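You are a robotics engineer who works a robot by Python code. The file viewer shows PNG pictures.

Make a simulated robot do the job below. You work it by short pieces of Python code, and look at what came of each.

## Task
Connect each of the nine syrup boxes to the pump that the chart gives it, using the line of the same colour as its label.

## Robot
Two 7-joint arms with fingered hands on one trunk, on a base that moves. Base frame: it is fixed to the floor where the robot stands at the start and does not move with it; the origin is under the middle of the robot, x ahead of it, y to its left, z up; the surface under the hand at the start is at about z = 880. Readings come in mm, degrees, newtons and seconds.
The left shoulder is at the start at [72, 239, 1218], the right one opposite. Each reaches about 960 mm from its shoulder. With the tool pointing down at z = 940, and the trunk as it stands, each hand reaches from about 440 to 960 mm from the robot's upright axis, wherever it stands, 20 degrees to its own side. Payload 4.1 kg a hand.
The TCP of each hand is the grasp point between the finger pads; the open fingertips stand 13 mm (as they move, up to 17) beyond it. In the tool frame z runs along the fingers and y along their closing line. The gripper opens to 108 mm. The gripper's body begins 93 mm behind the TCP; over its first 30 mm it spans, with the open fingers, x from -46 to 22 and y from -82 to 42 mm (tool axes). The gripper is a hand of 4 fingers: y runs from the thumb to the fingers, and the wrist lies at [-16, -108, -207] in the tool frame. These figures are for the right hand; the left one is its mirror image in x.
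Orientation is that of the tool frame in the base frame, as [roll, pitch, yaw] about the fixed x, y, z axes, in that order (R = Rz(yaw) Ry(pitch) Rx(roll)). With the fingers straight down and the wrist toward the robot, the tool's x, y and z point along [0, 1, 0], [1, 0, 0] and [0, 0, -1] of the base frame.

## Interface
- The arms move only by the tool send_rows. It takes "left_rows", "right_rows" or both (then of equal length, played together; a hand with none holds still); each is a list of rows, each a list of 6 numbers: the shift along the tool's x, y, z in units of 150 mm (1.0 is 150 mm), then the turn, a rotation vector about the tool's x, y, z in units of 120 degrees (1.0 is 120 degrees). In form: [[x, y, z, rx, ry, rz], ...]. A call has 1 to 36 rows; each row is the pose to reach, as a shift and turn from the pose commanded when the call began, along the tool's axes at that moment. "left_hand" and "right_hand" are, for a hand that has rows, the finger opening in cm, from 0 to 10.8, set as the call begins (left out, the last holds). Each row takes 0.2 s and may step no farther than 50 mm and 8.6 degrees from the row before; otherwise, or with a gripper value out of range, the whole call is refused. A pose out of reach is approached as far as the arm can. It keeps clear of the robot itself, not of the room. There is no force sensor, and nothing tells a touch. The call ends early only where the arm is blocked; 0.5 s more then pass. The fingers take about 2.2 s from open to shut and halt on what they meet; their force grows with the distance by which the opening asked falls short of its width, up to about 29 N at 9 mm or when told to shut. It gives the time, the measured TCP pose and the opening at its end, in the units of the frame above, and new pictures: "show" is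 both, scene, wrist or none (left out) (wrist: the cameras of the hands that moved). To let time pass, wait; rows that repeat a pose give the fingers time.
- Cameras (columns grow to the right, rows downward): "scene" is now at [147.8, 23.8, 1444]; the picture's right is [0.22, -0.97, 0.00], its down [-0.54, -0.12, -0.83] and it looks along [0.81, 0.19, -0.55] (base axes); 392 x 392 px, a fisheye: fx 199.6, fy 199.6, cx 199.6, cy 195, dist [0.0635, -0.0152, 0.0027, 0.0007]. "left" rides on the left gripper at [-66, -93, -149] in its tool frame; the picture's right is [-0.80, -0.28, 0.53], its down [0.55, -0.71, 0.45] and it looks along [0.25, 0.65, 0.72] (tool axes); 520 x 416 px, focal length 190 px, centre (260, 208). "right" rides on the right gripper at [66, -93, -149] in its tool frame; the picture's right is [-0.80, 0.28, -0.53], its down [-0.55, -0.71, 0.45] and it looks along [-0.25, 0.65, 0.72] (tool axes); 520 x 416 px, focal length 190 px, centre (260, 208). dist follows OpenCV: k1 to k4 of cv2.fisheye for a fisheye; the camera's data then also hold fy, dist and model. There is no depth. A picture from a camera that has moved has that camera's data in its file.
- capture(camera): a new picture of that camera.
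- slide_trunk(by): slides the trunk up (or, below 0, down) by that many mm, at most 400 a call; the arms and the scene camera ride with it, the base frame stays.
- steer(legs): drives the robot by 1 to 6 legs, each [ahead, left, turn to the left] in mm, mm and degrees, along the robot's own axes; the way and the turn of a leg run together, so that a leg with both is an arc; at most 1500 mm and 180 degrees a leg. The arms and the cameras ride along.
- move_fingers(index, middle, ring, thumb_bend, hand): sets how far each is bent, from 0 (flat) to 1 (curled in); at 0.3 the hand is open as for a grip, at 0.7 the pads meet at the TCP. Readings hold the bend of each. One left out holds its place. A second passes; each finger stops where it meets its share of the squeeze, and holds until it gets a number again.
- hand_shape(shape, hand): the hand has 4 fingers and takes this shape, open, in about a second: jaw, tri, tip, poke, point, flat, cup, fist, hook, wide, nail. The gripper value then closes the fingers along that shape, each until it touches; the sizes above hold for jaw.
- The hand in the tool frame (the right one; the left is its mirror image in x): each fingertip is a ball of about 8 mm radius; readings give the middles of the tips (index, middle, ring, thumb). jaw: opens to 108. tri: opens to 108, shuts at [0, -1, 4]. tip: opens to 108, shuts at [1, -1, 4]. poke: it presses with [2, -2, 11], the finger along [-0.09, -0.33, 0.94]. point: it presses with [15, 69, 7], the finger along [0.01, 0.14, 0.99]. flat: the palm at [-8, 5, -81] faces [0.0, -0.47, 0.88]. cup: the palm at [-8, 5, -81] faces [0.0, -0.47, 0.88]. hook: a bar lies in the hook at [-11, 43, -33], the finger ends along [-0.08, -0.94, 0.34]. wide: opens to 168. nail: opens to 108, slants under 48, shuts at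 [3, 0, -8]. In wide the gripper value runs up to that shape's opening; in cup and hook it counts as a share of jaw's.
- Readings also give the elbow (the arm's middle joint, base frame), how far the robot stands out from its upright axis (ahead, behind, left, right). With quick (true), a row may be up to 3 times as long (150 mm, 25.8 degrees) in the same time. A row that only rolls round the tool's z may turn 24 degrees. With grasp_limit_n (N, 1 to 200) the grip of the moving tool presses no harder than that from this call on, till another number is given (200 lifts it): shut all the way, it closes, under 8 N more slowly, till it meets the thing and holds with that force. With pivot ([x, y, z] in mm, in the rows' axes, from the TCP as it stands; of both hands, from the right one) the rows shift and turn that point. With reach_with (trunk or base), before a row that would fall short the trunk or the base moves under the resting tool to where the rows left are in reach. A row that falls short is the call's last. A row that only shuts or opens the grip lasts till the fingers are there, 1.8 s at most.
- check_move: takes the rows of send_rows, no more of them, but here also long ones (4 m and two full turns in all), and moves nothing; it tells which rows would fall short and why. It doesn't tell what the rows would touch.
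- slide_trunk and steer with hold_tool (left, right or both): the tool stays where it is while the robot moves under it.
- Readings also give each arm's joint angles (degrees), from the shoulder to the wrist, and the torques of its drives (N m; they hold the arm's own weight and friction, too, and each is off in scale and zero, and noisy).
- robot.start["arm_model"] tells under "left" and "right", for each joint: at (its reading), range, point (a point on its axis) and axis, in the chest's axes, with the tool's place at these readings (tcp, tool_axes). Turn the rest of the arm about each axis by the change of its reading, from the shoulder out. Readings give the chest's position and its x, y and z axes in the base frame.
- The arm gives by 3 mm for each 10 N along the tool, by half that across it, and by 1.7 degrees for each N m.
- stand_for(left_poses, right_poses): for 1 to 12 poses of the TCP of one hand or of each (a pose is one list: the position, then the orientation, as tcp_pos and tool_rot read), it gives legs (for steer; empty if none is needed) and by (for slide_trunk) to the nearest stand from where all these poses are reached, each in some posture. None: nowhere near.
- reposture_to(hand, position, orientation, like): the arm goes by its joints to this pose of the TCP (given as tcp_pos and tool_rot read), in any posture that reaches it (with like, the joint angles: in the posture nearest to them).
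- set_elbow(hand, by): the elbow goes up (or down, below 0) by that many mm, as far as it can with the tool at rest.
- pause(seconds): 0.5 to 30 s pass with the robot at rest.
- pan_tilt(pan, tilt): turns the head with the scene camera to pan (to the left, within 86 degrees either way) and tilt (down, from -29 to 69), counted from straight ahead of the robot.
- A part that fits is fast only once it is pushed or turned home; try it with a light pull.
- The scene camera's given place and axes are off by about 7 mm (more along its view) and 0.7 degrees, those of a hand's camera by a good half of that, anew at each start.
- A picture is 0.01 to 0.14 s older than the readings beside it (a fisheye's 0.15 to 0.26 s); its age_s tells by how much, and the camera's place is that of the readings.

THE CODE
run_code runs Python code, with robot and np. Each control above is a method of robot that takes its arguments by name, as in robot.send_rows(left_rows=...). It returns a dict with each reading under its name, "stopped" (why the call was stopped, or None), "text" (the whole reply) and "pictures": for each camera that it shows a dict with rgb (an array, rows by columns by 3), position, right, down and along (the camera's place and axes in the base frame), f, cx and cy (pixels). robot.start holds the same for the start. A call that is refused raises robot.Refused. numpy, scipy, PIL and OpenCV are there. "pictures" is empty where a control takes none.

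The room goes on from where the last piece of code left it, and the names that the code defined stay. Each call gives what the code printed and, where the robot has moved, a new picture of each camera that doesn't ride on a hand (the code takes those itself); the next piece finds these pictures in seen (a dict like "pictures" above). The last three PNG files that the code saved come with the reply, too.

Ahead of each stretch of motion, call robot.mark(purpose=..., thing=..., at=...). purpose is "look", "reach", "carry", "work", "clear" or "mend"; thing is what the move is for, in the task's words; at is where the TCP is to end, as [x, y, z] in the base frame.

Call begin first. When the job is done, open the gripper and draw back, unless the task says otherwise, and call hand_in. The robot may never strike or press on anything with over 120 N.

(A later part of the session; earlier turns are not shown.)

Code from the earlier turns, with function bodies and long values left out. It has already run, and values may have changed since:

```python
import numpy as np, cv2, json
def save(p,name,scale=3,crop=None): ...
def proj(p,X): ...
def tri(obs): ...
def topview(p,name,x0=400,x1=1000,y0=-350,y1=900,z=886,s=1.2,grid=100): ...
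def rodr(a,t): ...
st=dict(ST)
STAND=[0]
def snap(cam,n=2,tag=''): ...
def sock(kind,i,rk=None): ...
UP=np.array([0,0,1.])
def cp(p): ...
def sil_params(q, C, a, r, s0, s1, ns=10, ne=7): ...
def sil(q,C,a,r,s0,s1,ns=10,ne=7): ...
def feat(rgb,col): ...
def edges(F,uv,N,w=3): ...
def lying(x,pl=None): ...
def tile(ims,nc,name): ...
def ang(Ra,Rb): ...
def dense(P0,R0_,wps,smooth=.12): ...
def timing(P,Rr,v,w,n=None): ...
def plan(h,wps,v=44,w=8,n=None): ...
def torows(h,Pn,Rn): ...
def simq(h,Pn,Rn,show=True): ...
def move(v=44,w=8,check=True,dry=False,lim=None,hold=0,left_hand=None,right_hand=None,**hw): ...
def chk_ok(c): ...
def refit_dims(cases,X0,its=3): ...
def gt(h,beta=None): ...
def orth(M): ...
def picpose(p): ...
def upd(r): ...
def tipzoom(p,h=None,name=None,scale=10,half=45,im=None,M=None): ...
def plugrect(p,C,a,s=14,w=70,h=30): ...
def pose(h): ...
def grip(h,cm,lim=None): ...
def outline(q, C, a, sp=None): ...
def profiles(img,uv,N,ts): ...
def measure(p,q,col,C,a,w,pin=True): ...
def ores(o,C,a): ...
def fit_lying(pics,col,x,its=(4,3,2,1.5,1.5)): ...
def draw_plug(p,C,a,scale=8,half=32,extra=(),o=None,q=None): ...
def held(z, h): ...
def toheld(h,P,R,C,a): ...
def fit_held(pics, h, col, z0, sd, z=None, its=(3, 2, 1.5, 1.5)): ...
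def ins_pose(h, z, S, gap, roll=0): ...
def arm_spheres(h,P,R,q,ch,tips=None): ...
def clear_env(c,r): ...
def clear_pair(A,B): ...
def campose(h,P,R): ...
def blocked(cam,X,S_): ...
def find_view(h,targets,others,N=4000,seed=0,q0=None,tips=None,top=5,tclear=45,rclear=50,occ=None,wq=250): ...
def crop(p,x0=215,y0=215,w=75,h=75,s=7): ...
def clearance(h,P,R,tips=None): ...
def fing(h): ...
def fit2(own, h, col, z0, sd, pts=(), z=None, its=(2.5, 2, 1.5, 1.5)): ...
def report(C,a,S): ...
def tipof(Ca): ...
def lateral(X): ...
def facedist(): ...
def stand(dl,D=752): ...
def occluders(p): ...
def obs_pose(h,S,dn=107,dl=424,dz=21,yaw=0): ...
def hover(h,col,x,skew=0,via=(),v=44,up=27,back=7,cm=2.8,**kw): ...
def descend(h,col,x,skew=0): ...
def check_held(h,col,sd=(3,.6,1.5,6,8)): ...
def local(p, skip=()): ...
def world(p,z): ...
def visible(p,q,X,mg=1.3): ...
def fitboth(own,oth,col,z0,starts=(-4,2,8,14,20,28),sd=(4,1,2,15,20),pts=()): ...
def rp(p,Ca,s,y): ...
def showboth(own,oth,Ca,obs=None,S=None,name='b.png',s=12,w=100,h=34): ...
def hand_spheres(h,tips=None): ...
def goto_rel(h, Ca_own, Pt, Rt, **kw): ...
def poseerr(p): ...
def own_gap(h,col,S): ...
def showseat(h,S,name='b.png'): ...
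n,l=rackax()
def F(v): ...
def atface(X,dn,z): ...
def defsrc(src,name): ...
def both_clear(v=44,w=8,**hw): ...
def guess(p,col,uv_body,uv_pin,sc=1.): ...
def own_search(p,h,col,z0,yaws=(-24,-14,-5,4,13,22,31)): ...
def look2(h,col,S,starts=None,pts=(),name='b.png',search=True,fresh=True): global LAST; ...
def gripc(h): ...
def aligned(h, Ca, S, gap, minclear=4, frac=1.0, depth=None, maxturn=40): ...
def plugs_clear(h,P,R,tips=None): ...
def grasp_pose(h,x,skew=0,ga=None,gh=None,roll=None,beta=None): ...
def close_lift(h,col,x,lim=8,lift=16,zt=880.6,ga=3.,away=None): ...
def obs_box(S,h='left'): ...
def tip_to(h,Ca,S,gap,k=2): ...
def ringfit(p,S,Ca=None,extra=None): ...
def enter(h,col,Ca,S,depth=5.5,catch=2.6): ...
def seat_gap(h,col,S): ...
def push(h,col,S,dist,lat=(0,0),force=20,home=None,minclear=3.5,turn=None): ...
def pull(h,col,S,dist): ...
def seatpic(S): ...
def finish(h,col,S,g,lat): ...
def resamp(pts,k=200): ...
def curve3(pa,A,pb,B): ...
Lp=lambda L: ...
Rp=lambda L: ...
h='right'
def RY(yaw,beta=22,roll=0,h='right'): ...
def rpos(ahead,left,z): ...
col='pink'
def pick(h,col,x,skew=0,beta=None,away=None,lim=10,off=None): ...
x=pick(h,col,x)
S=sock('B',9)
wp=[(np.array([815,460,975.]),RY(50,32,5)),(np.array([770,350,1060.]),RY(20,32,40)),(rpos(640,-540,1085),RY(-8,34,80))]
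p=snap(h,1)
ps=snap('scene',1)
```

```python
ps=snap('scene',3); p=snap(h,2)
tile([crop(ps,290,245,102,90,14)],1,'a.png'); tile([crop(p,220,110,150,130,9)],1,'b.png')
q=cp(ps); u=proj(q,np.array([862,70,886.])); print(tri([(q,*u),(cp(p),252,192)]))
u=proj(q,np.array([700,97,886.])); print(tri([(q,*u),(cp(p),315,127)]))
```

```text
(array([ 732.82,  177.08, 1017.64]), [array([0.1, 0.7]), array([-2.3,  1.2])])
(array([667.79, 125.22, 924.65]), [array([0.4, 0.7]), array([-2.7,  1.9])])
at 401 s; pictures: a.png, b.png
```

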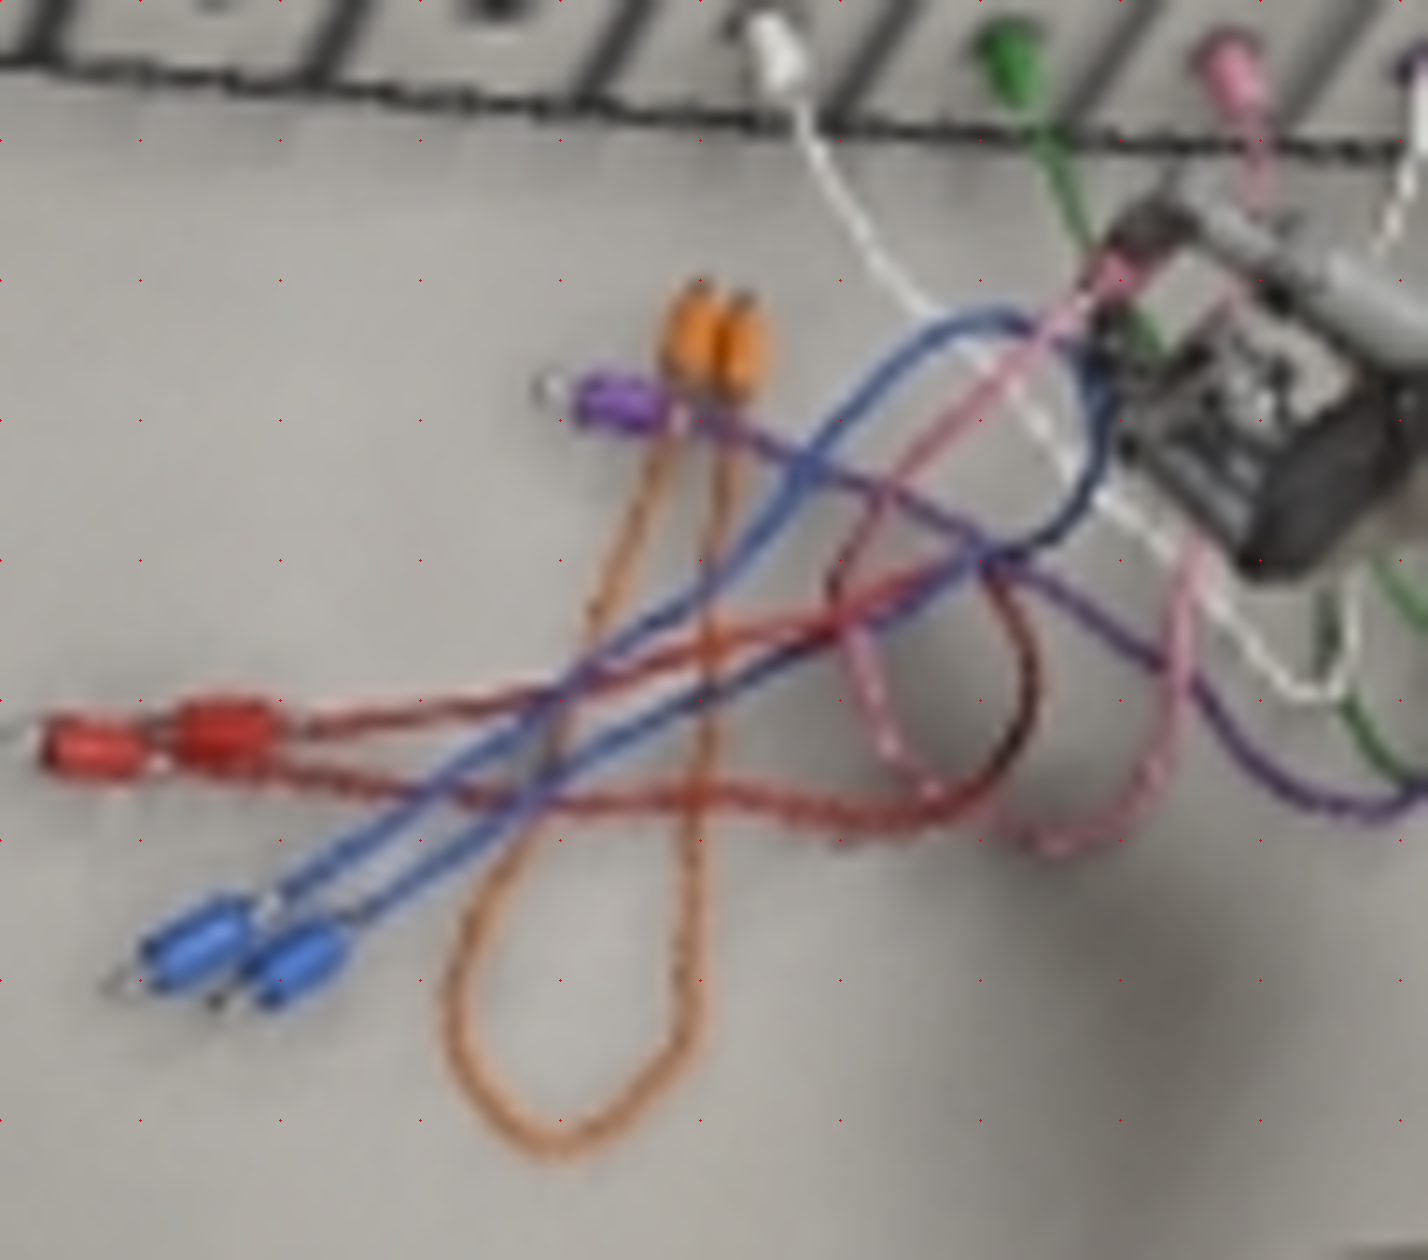

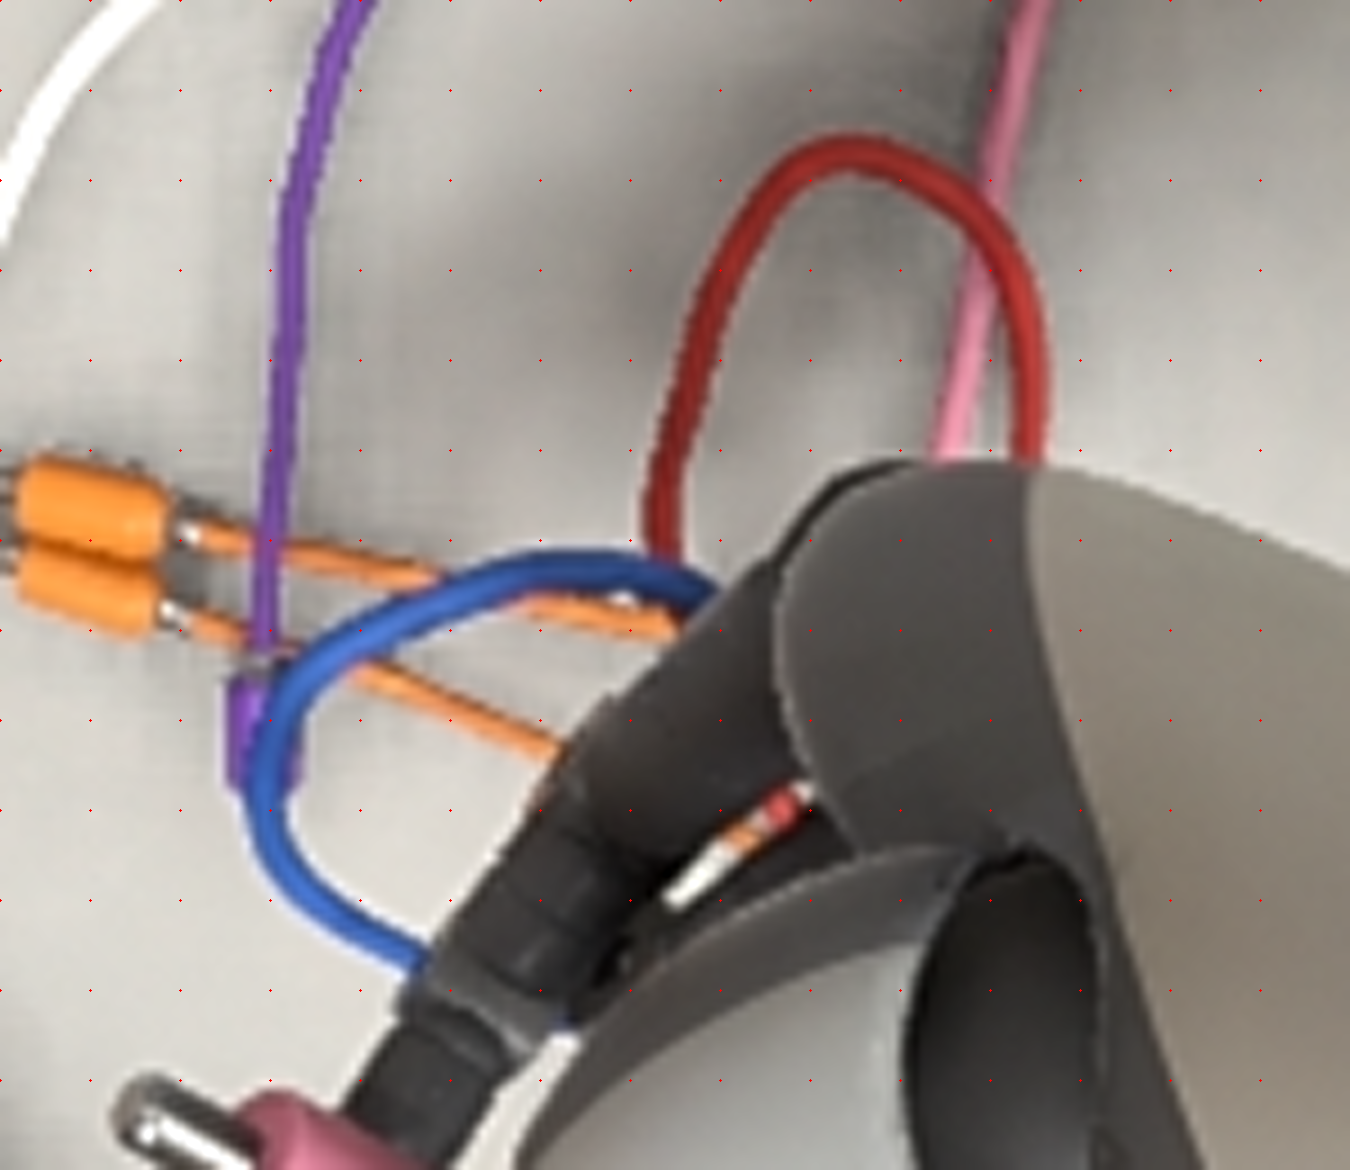

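```python
robot.mark(purpose='reach',thing='red line, to hold it while the pink one is drawn off',at=[635,368,880])
r=upd(robot.steer(legs=[[60.,-230.,0.]],hold_tool='right')); STAND[0]+=1; print(st['robot x, y, heading'],facedist(),pose('right')[0],pose('left')[0],fing('right'))
ps=snap('scene',2); topview(cp(ps),'c.png',x0=450,x1=950,y0=0,y1=700,s=1.8); pl_=snap('left',1); save(pl_,'b.png',2)
```

```text
[84.1, 428.1, 7.5] 816.9367205034753 [ 704.16  194.24 1086.17] [ 668.24  751.69 1088.18] t 406.5 open 11.4 idx [2.2, 14.2, -7.1] th [1.1, -15.1, -8.5] mid z -62.1
at 411 s; pictures: scene, c.png, b.png
```

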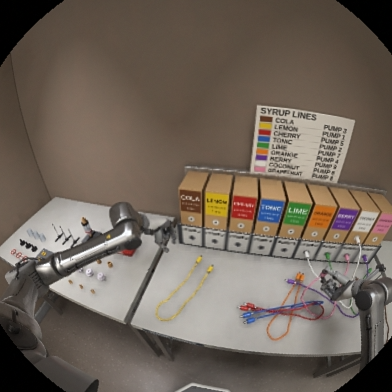

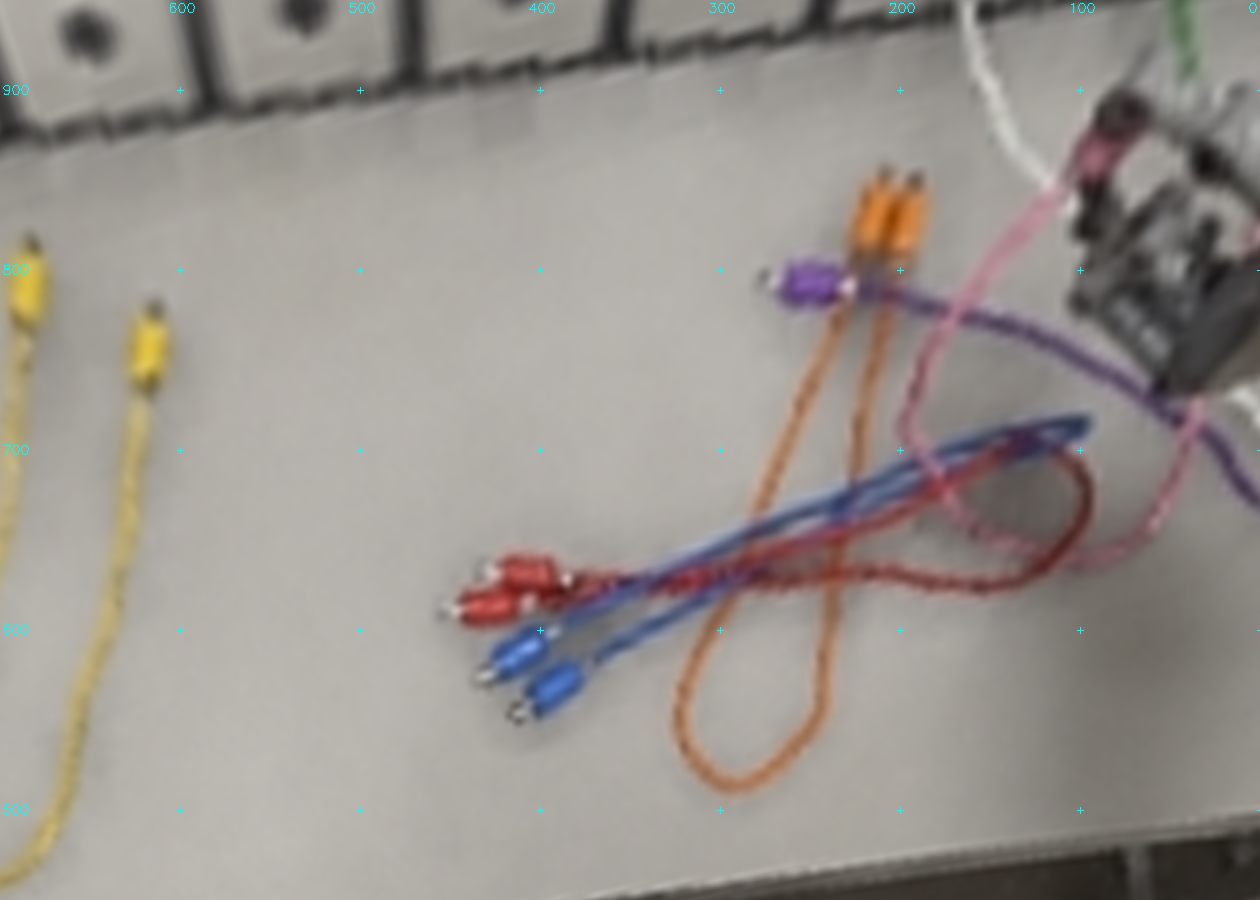

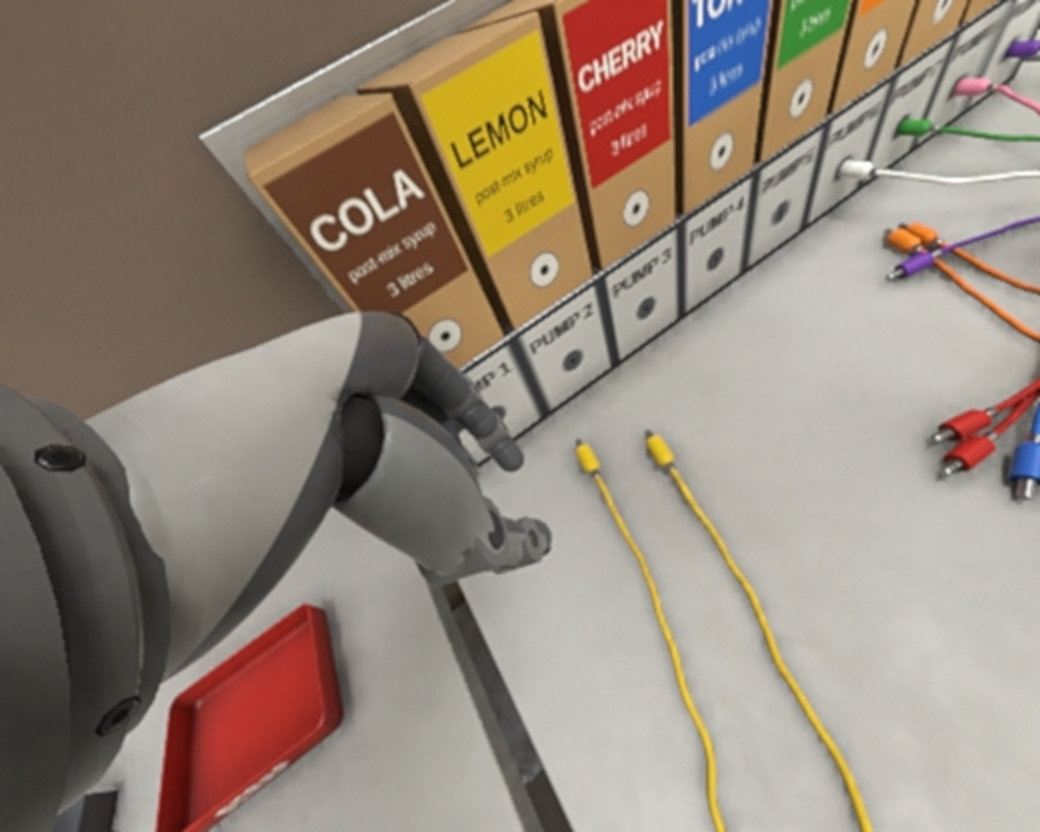

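```python
ps=snap('scene',3); p=snap('right',2)
tile([crop(ps,235,268,120,80,12)],1,'a.png'); tile([crop(p,230,90,150,130,8)],1,'b.png')
```

```text
at 418 s; pictures: a.png, b.png
```

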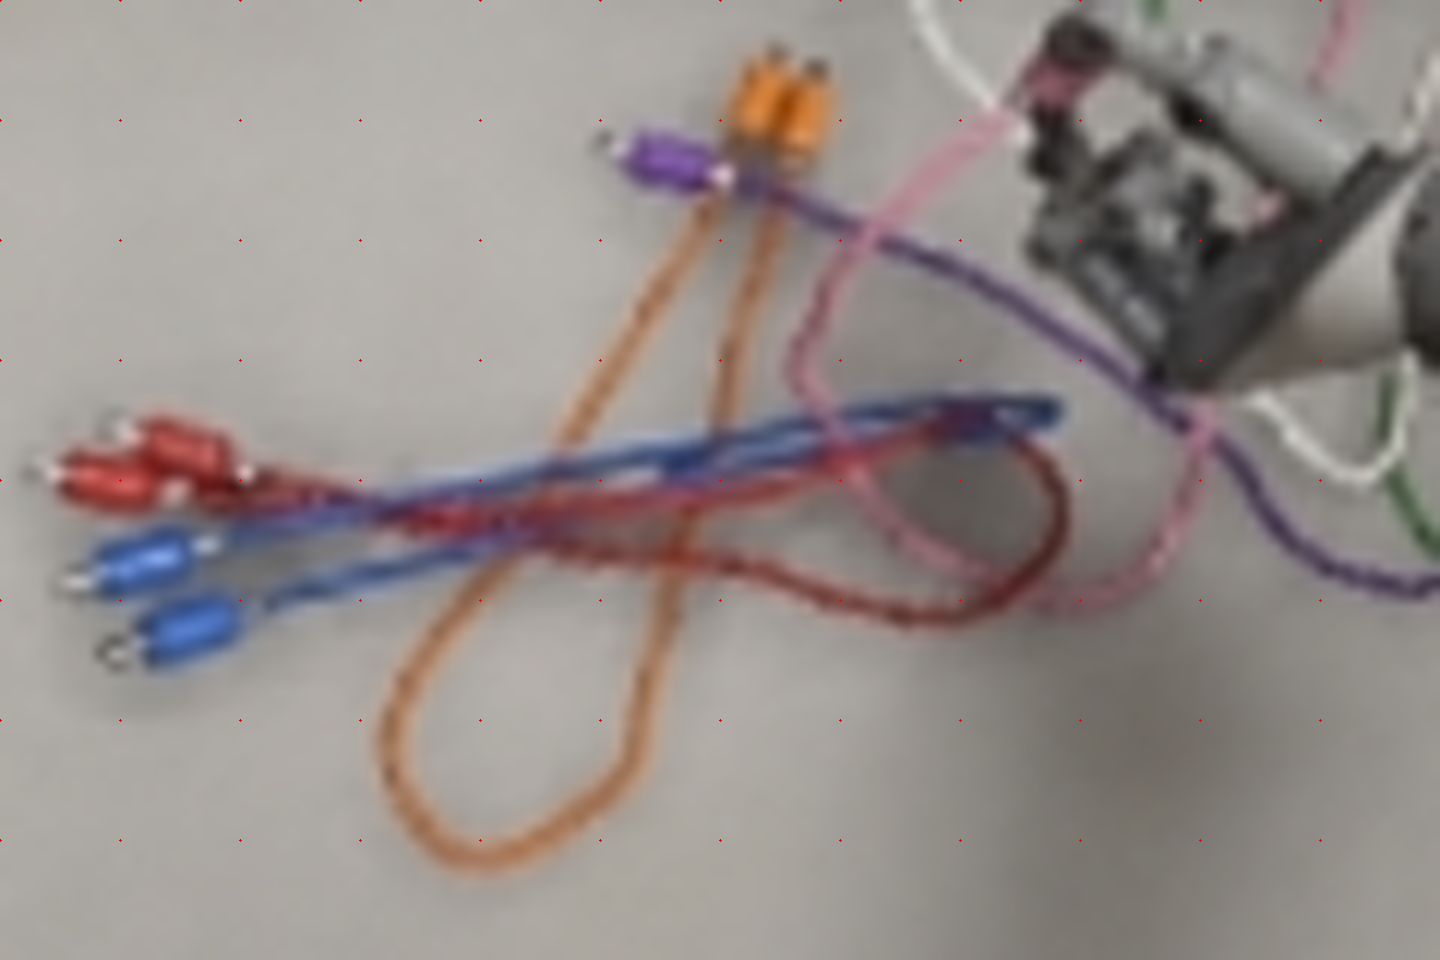

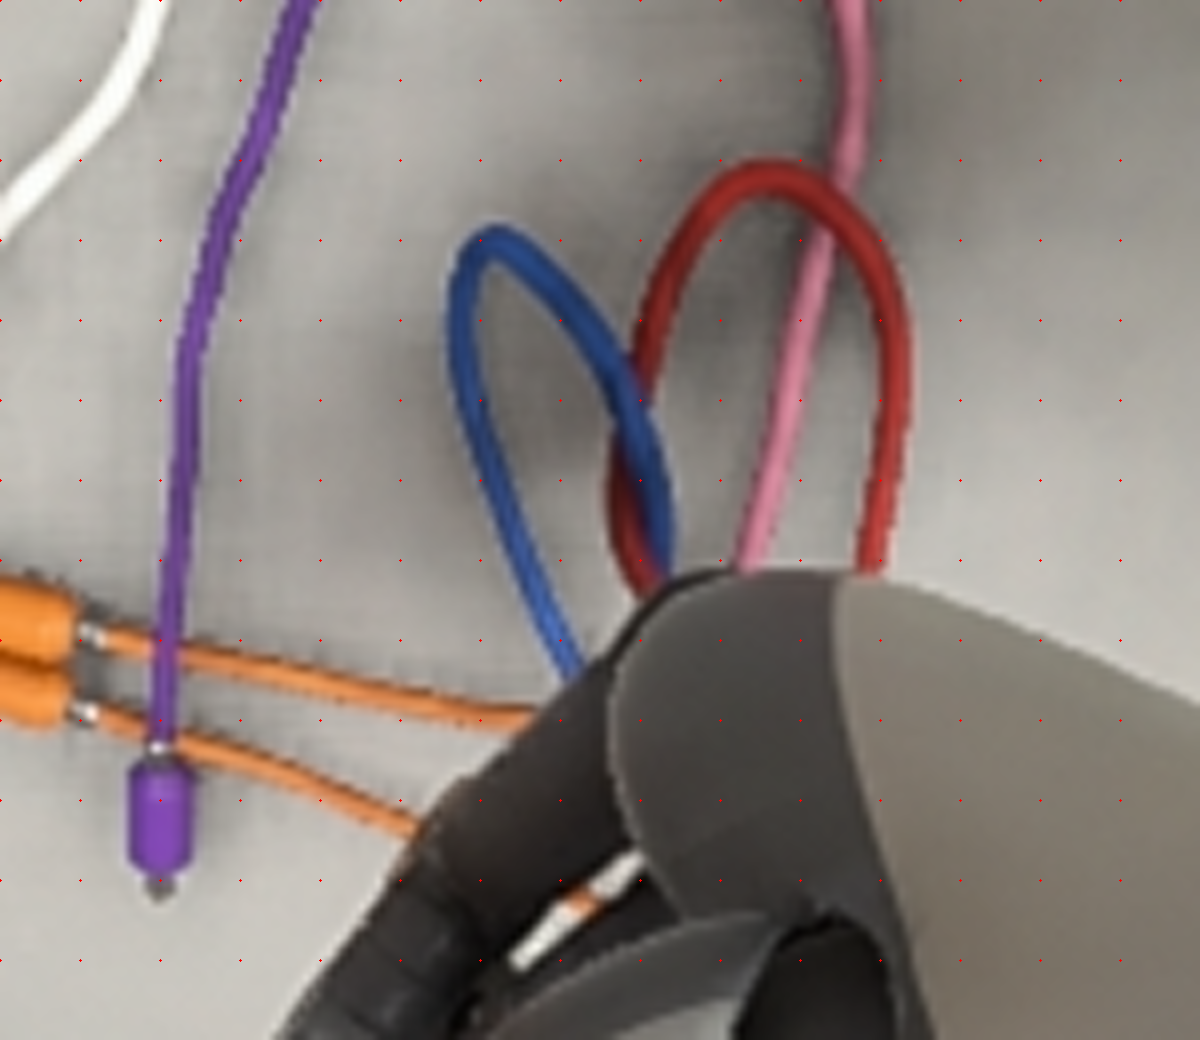

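```python
upd(robot.hand_shape(shape='nail',hand='left'))
Rh=RY(-84,24,0,h='left'); Ph=np.array([626,362,885.])
Pl,Rl_=pose('left')
wl=[(np.array([640,520,1010.]),RY(-62,24,0,h='left')),(Ph+[0,8,45],Rh)]
o=both_clear(left=wl,v=40); assert o[:,0].min()>30
move(left=wl,v=40,left_hand=0.3)
pl_=snap('left',1); save(pl_,'b.png',2); print(fing('left')); topview(cp(pl_),'a.png',x0=530,x1=720,y0=230,y1=480,z=885,s=4,grid=50)
```

```text
arms, rack, table, plugs: [[358, 358, 358, 358, 358, 333, 300, 274, 250, 226, 204, 197], [123, 131, 140, 149, 159, 169, 178, 186, 192, 199, 206, 208], [188, 175, 163, 151, 139, 126, 112, 96, 79, 62, 44, 37], [570, 542, 513, 485, 457, 428, 399, 367, 336, 306, 278, 269]]
left at [623.47 367.27 930.21] off [-2.53 -2.73  0.21] 0.2 deg open 27.3 q [ 24  10 -63  95  -5 -63  83] elbow z 1080.6
t 429.5 open 27.3 idx [-1.9, 17.6, -7.1] th [0.9, -25.0, -8.4] mid z -51.1
at 431 s; pictures: scene, b.png, a.png
```

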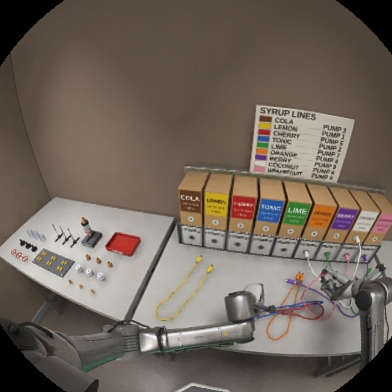

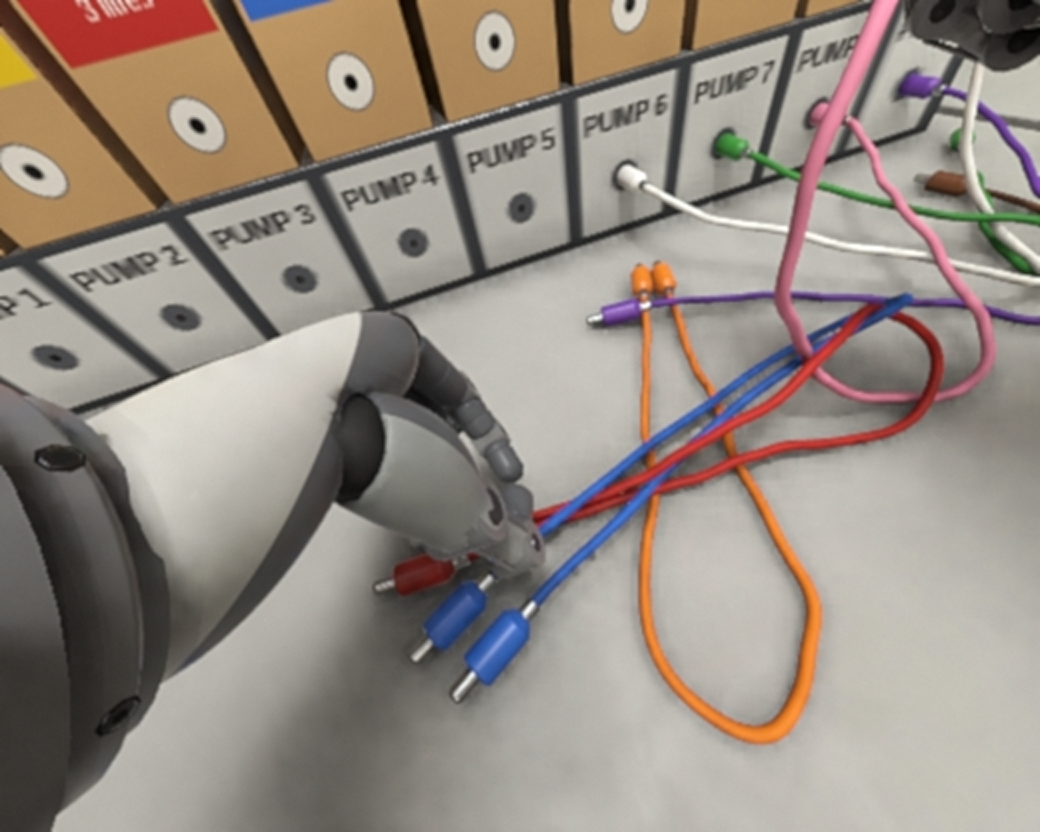

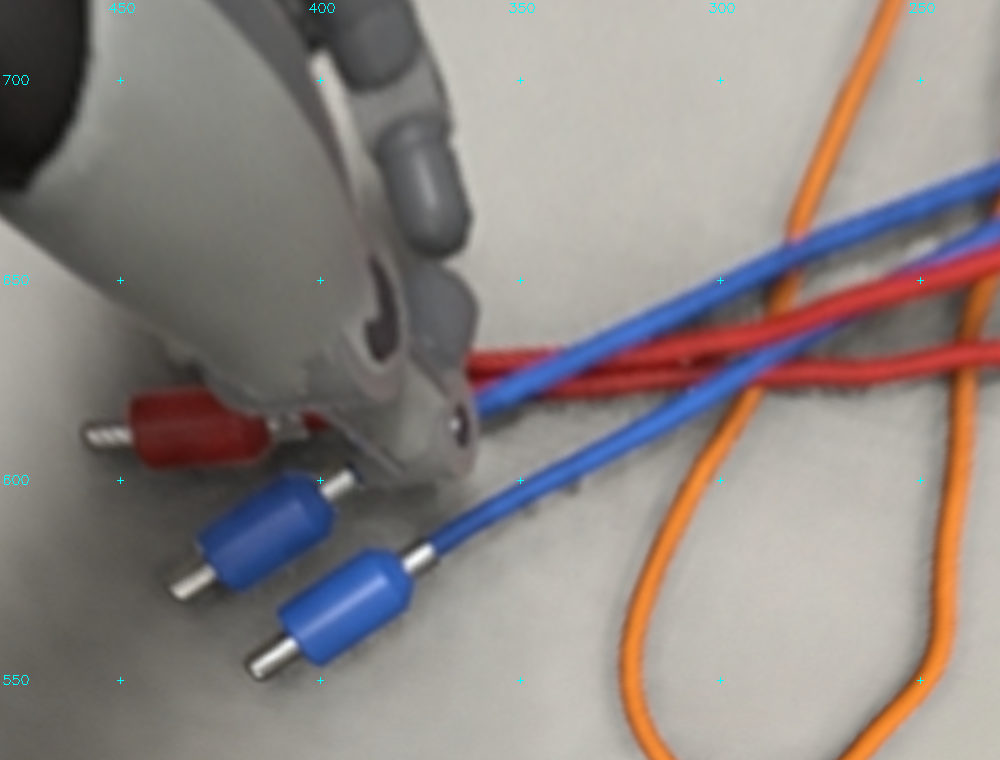

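```python
robot.mark(purpose='work',thing='red and blue lines, hold them down',at=[625,360,887])
move(left=[(np.array([625,360,886.5]),Rh)],v=14); print(fing('left'))
robot.mark(purpose='carry',thing='pink line to the grapefruit box',at=F(S-n*45))
P,R=pose('right')
move(right=[(np.array([690,-70,1075.]),rodr(UP,np.radians(-8))@R)],v=20); print(fing('right'))
pl_=snap('left',1); save(pl_,'b.png',2); p=snap('right',1); save(p,'a.png',2)
```

```text
left at [625.32 361.45 887.16] off [0.32 1.45 0.66] 0.4 deg open 3.5 q [ 23   8 -65  86  -7 -56  85] elbow z 1075.7
t 433.8 open 3.5 idx [-3.2, 9.2, -6.9] th [-2.1, -9.9, -9.1] mid z -51.1
right at [ 689.27  -70.84 1074.99] off [-0.73 -0.84 -0.01] 0.1 deg open 12.2 q [ -6  39  27 104  69 -77 133] elbow z 1135.4
t 439.3 open 12.2 idx [2.6, 13.0, -7.5] th [0.8, -14.8, -8.4] mid z -62.1
at 442 s; pictures: scene, b.png, a.png
```

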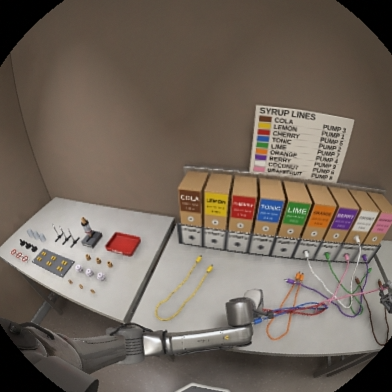

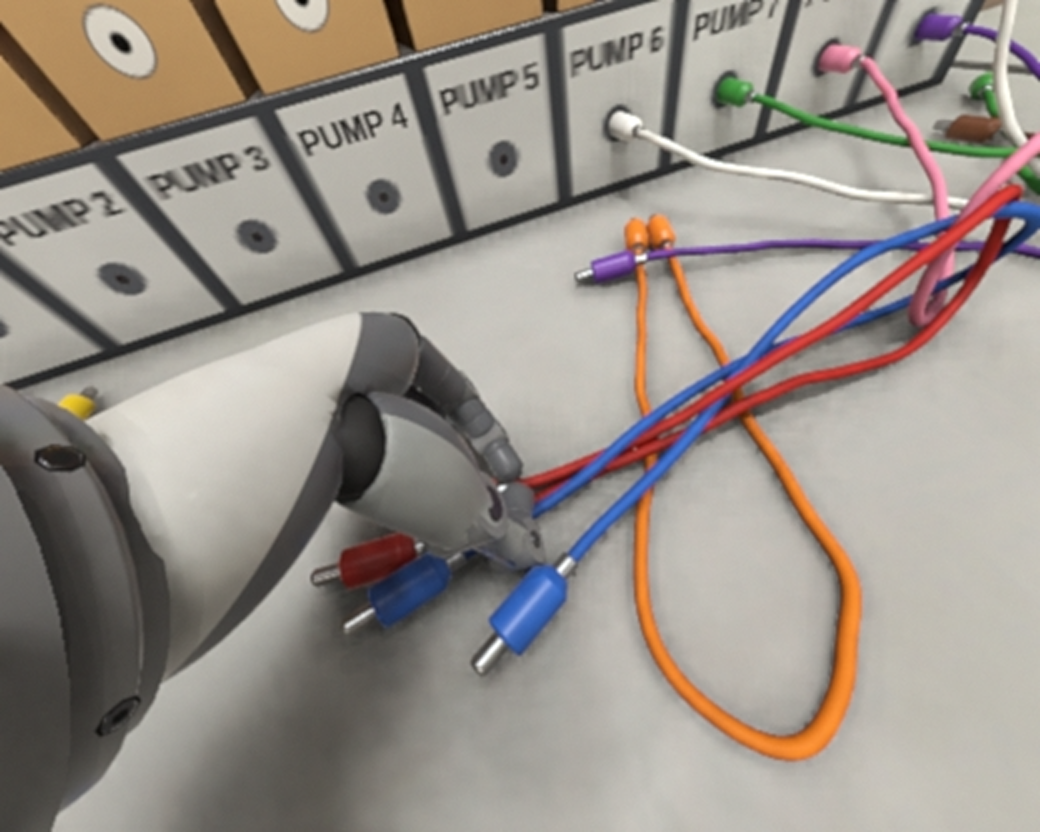

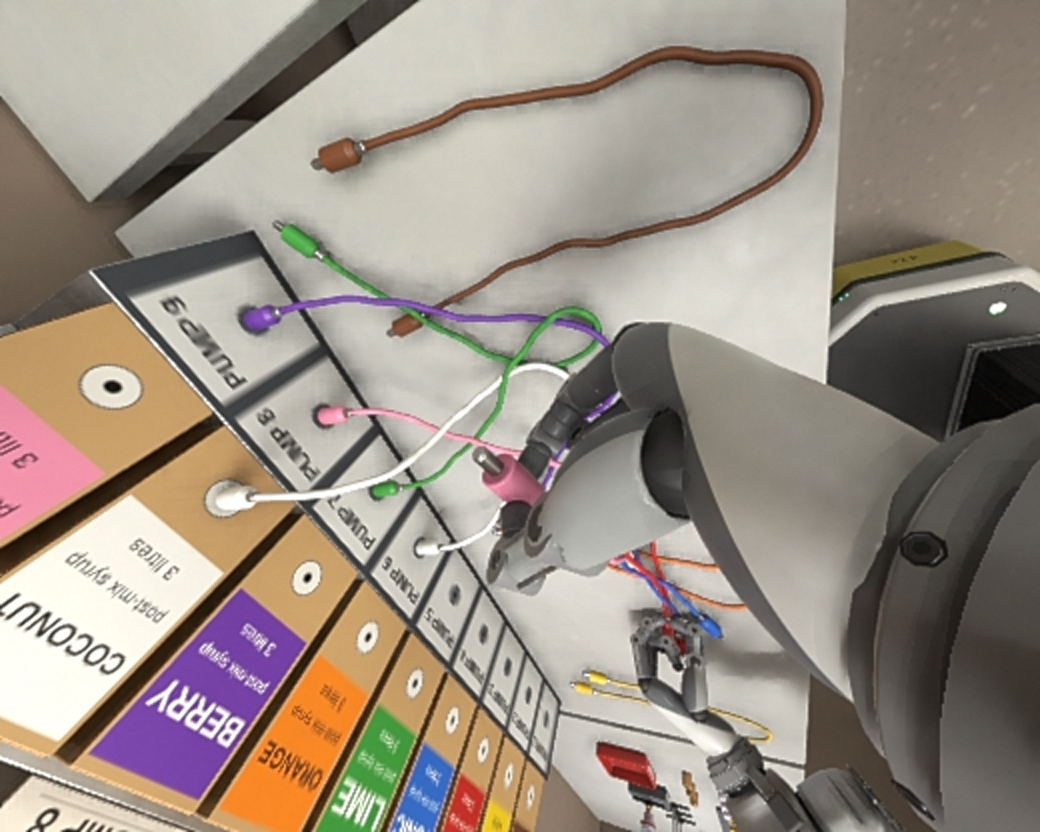

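```python
P,R=pose('right'); wp=[(np.array([690,-215,1070.]),rodr(UP,np.radians(-26))@R)]
move(right=wp,v=18); print(fing('right'))
pl_=snap('left',1); p=snap('right',1); ps=snap('scene',1); tile([crop(pl_,330,30,190,190,5)],1,'b.png'); save(p,'a.png',2)
```

```text
right at [ 692.63 -215.18 1068.57] off [ 2.63 -0.18 -1.43] 0.5 deg open 11.4 q [ -5  38  34  95  56 -70 146] elbow z 1134.1
t 449.7 open 11.4 idx [1.7, 12.9, -6.5] th [1.0, -13.3, -9.1] mid z -62.1
at 450 s; pictures: scene, b.png, a.png
```

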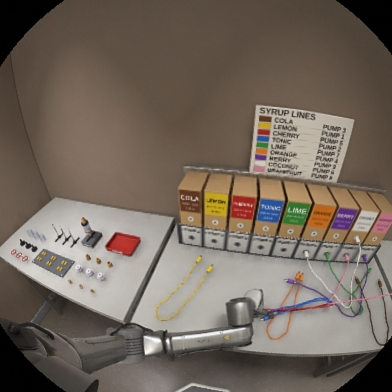

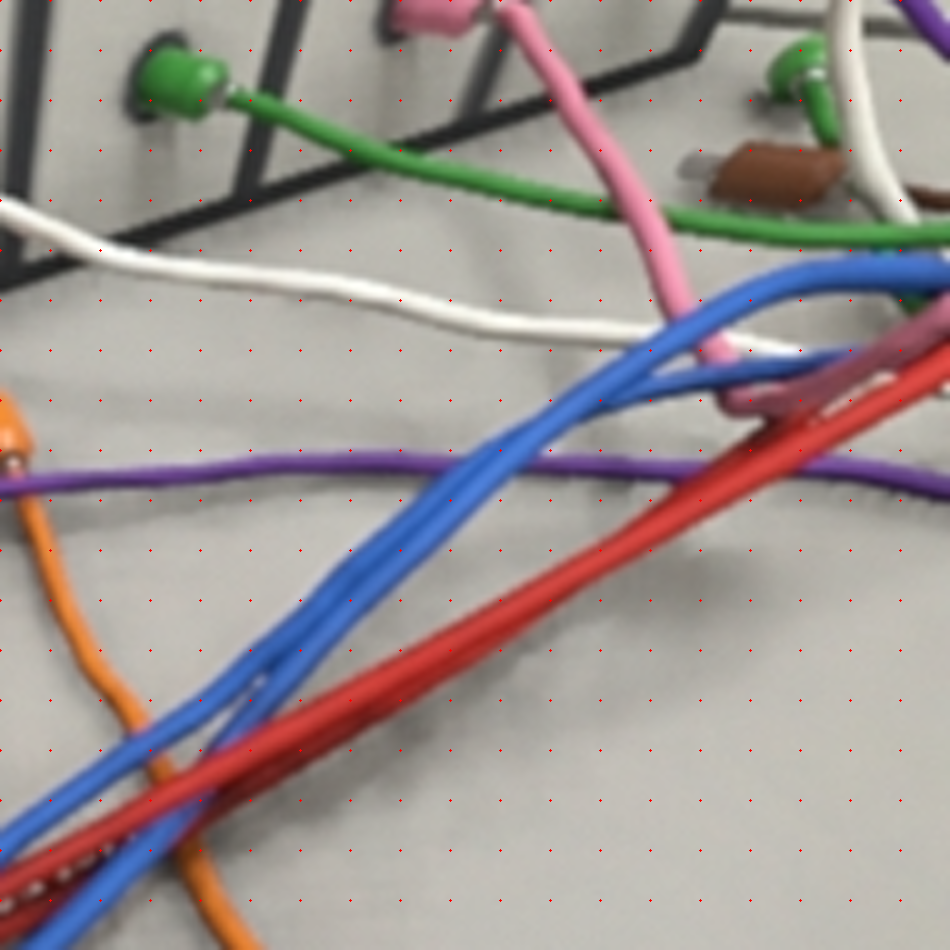

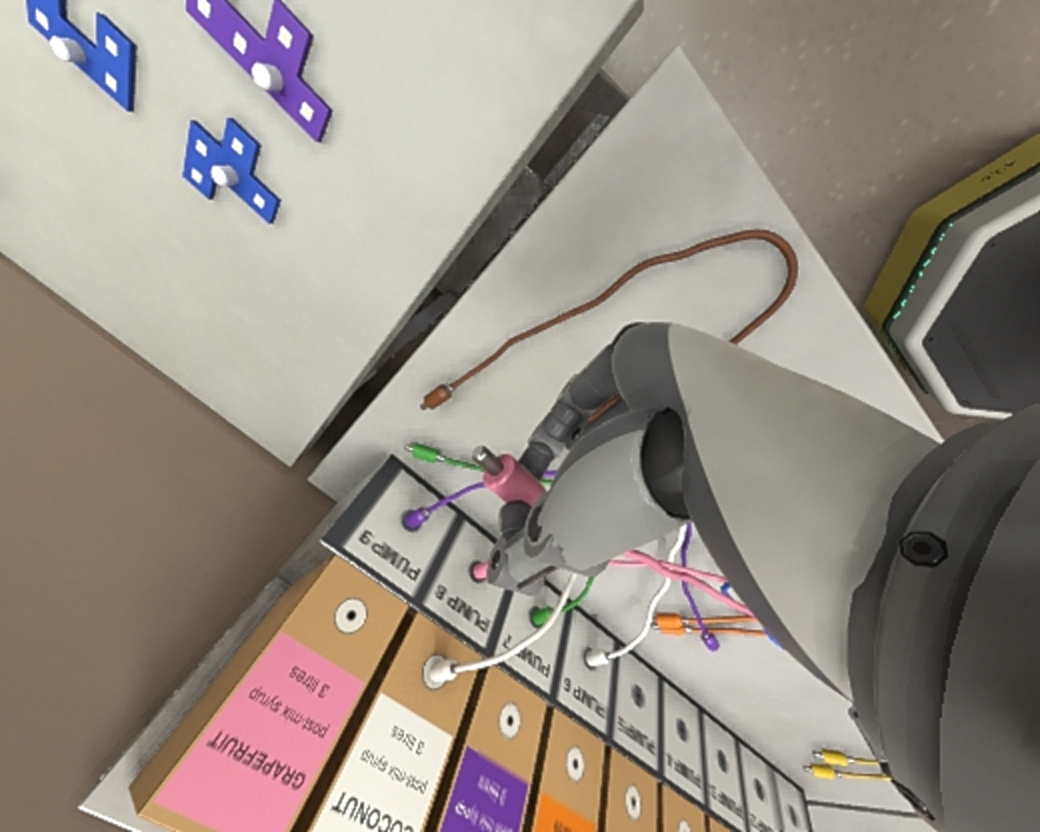

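```python
ps=snap('scene',4); pl_=snap('left',1)
tile([crop(ps,270,255,122,90,12)],1,'a.png'); save(pl_,'b.png',2); p=snap('right',2); tile([crop(p,300,250,110,90,12)],1,'c.png')
```

```text
at 450 s; pictures: a.png, b.png, c.png
```

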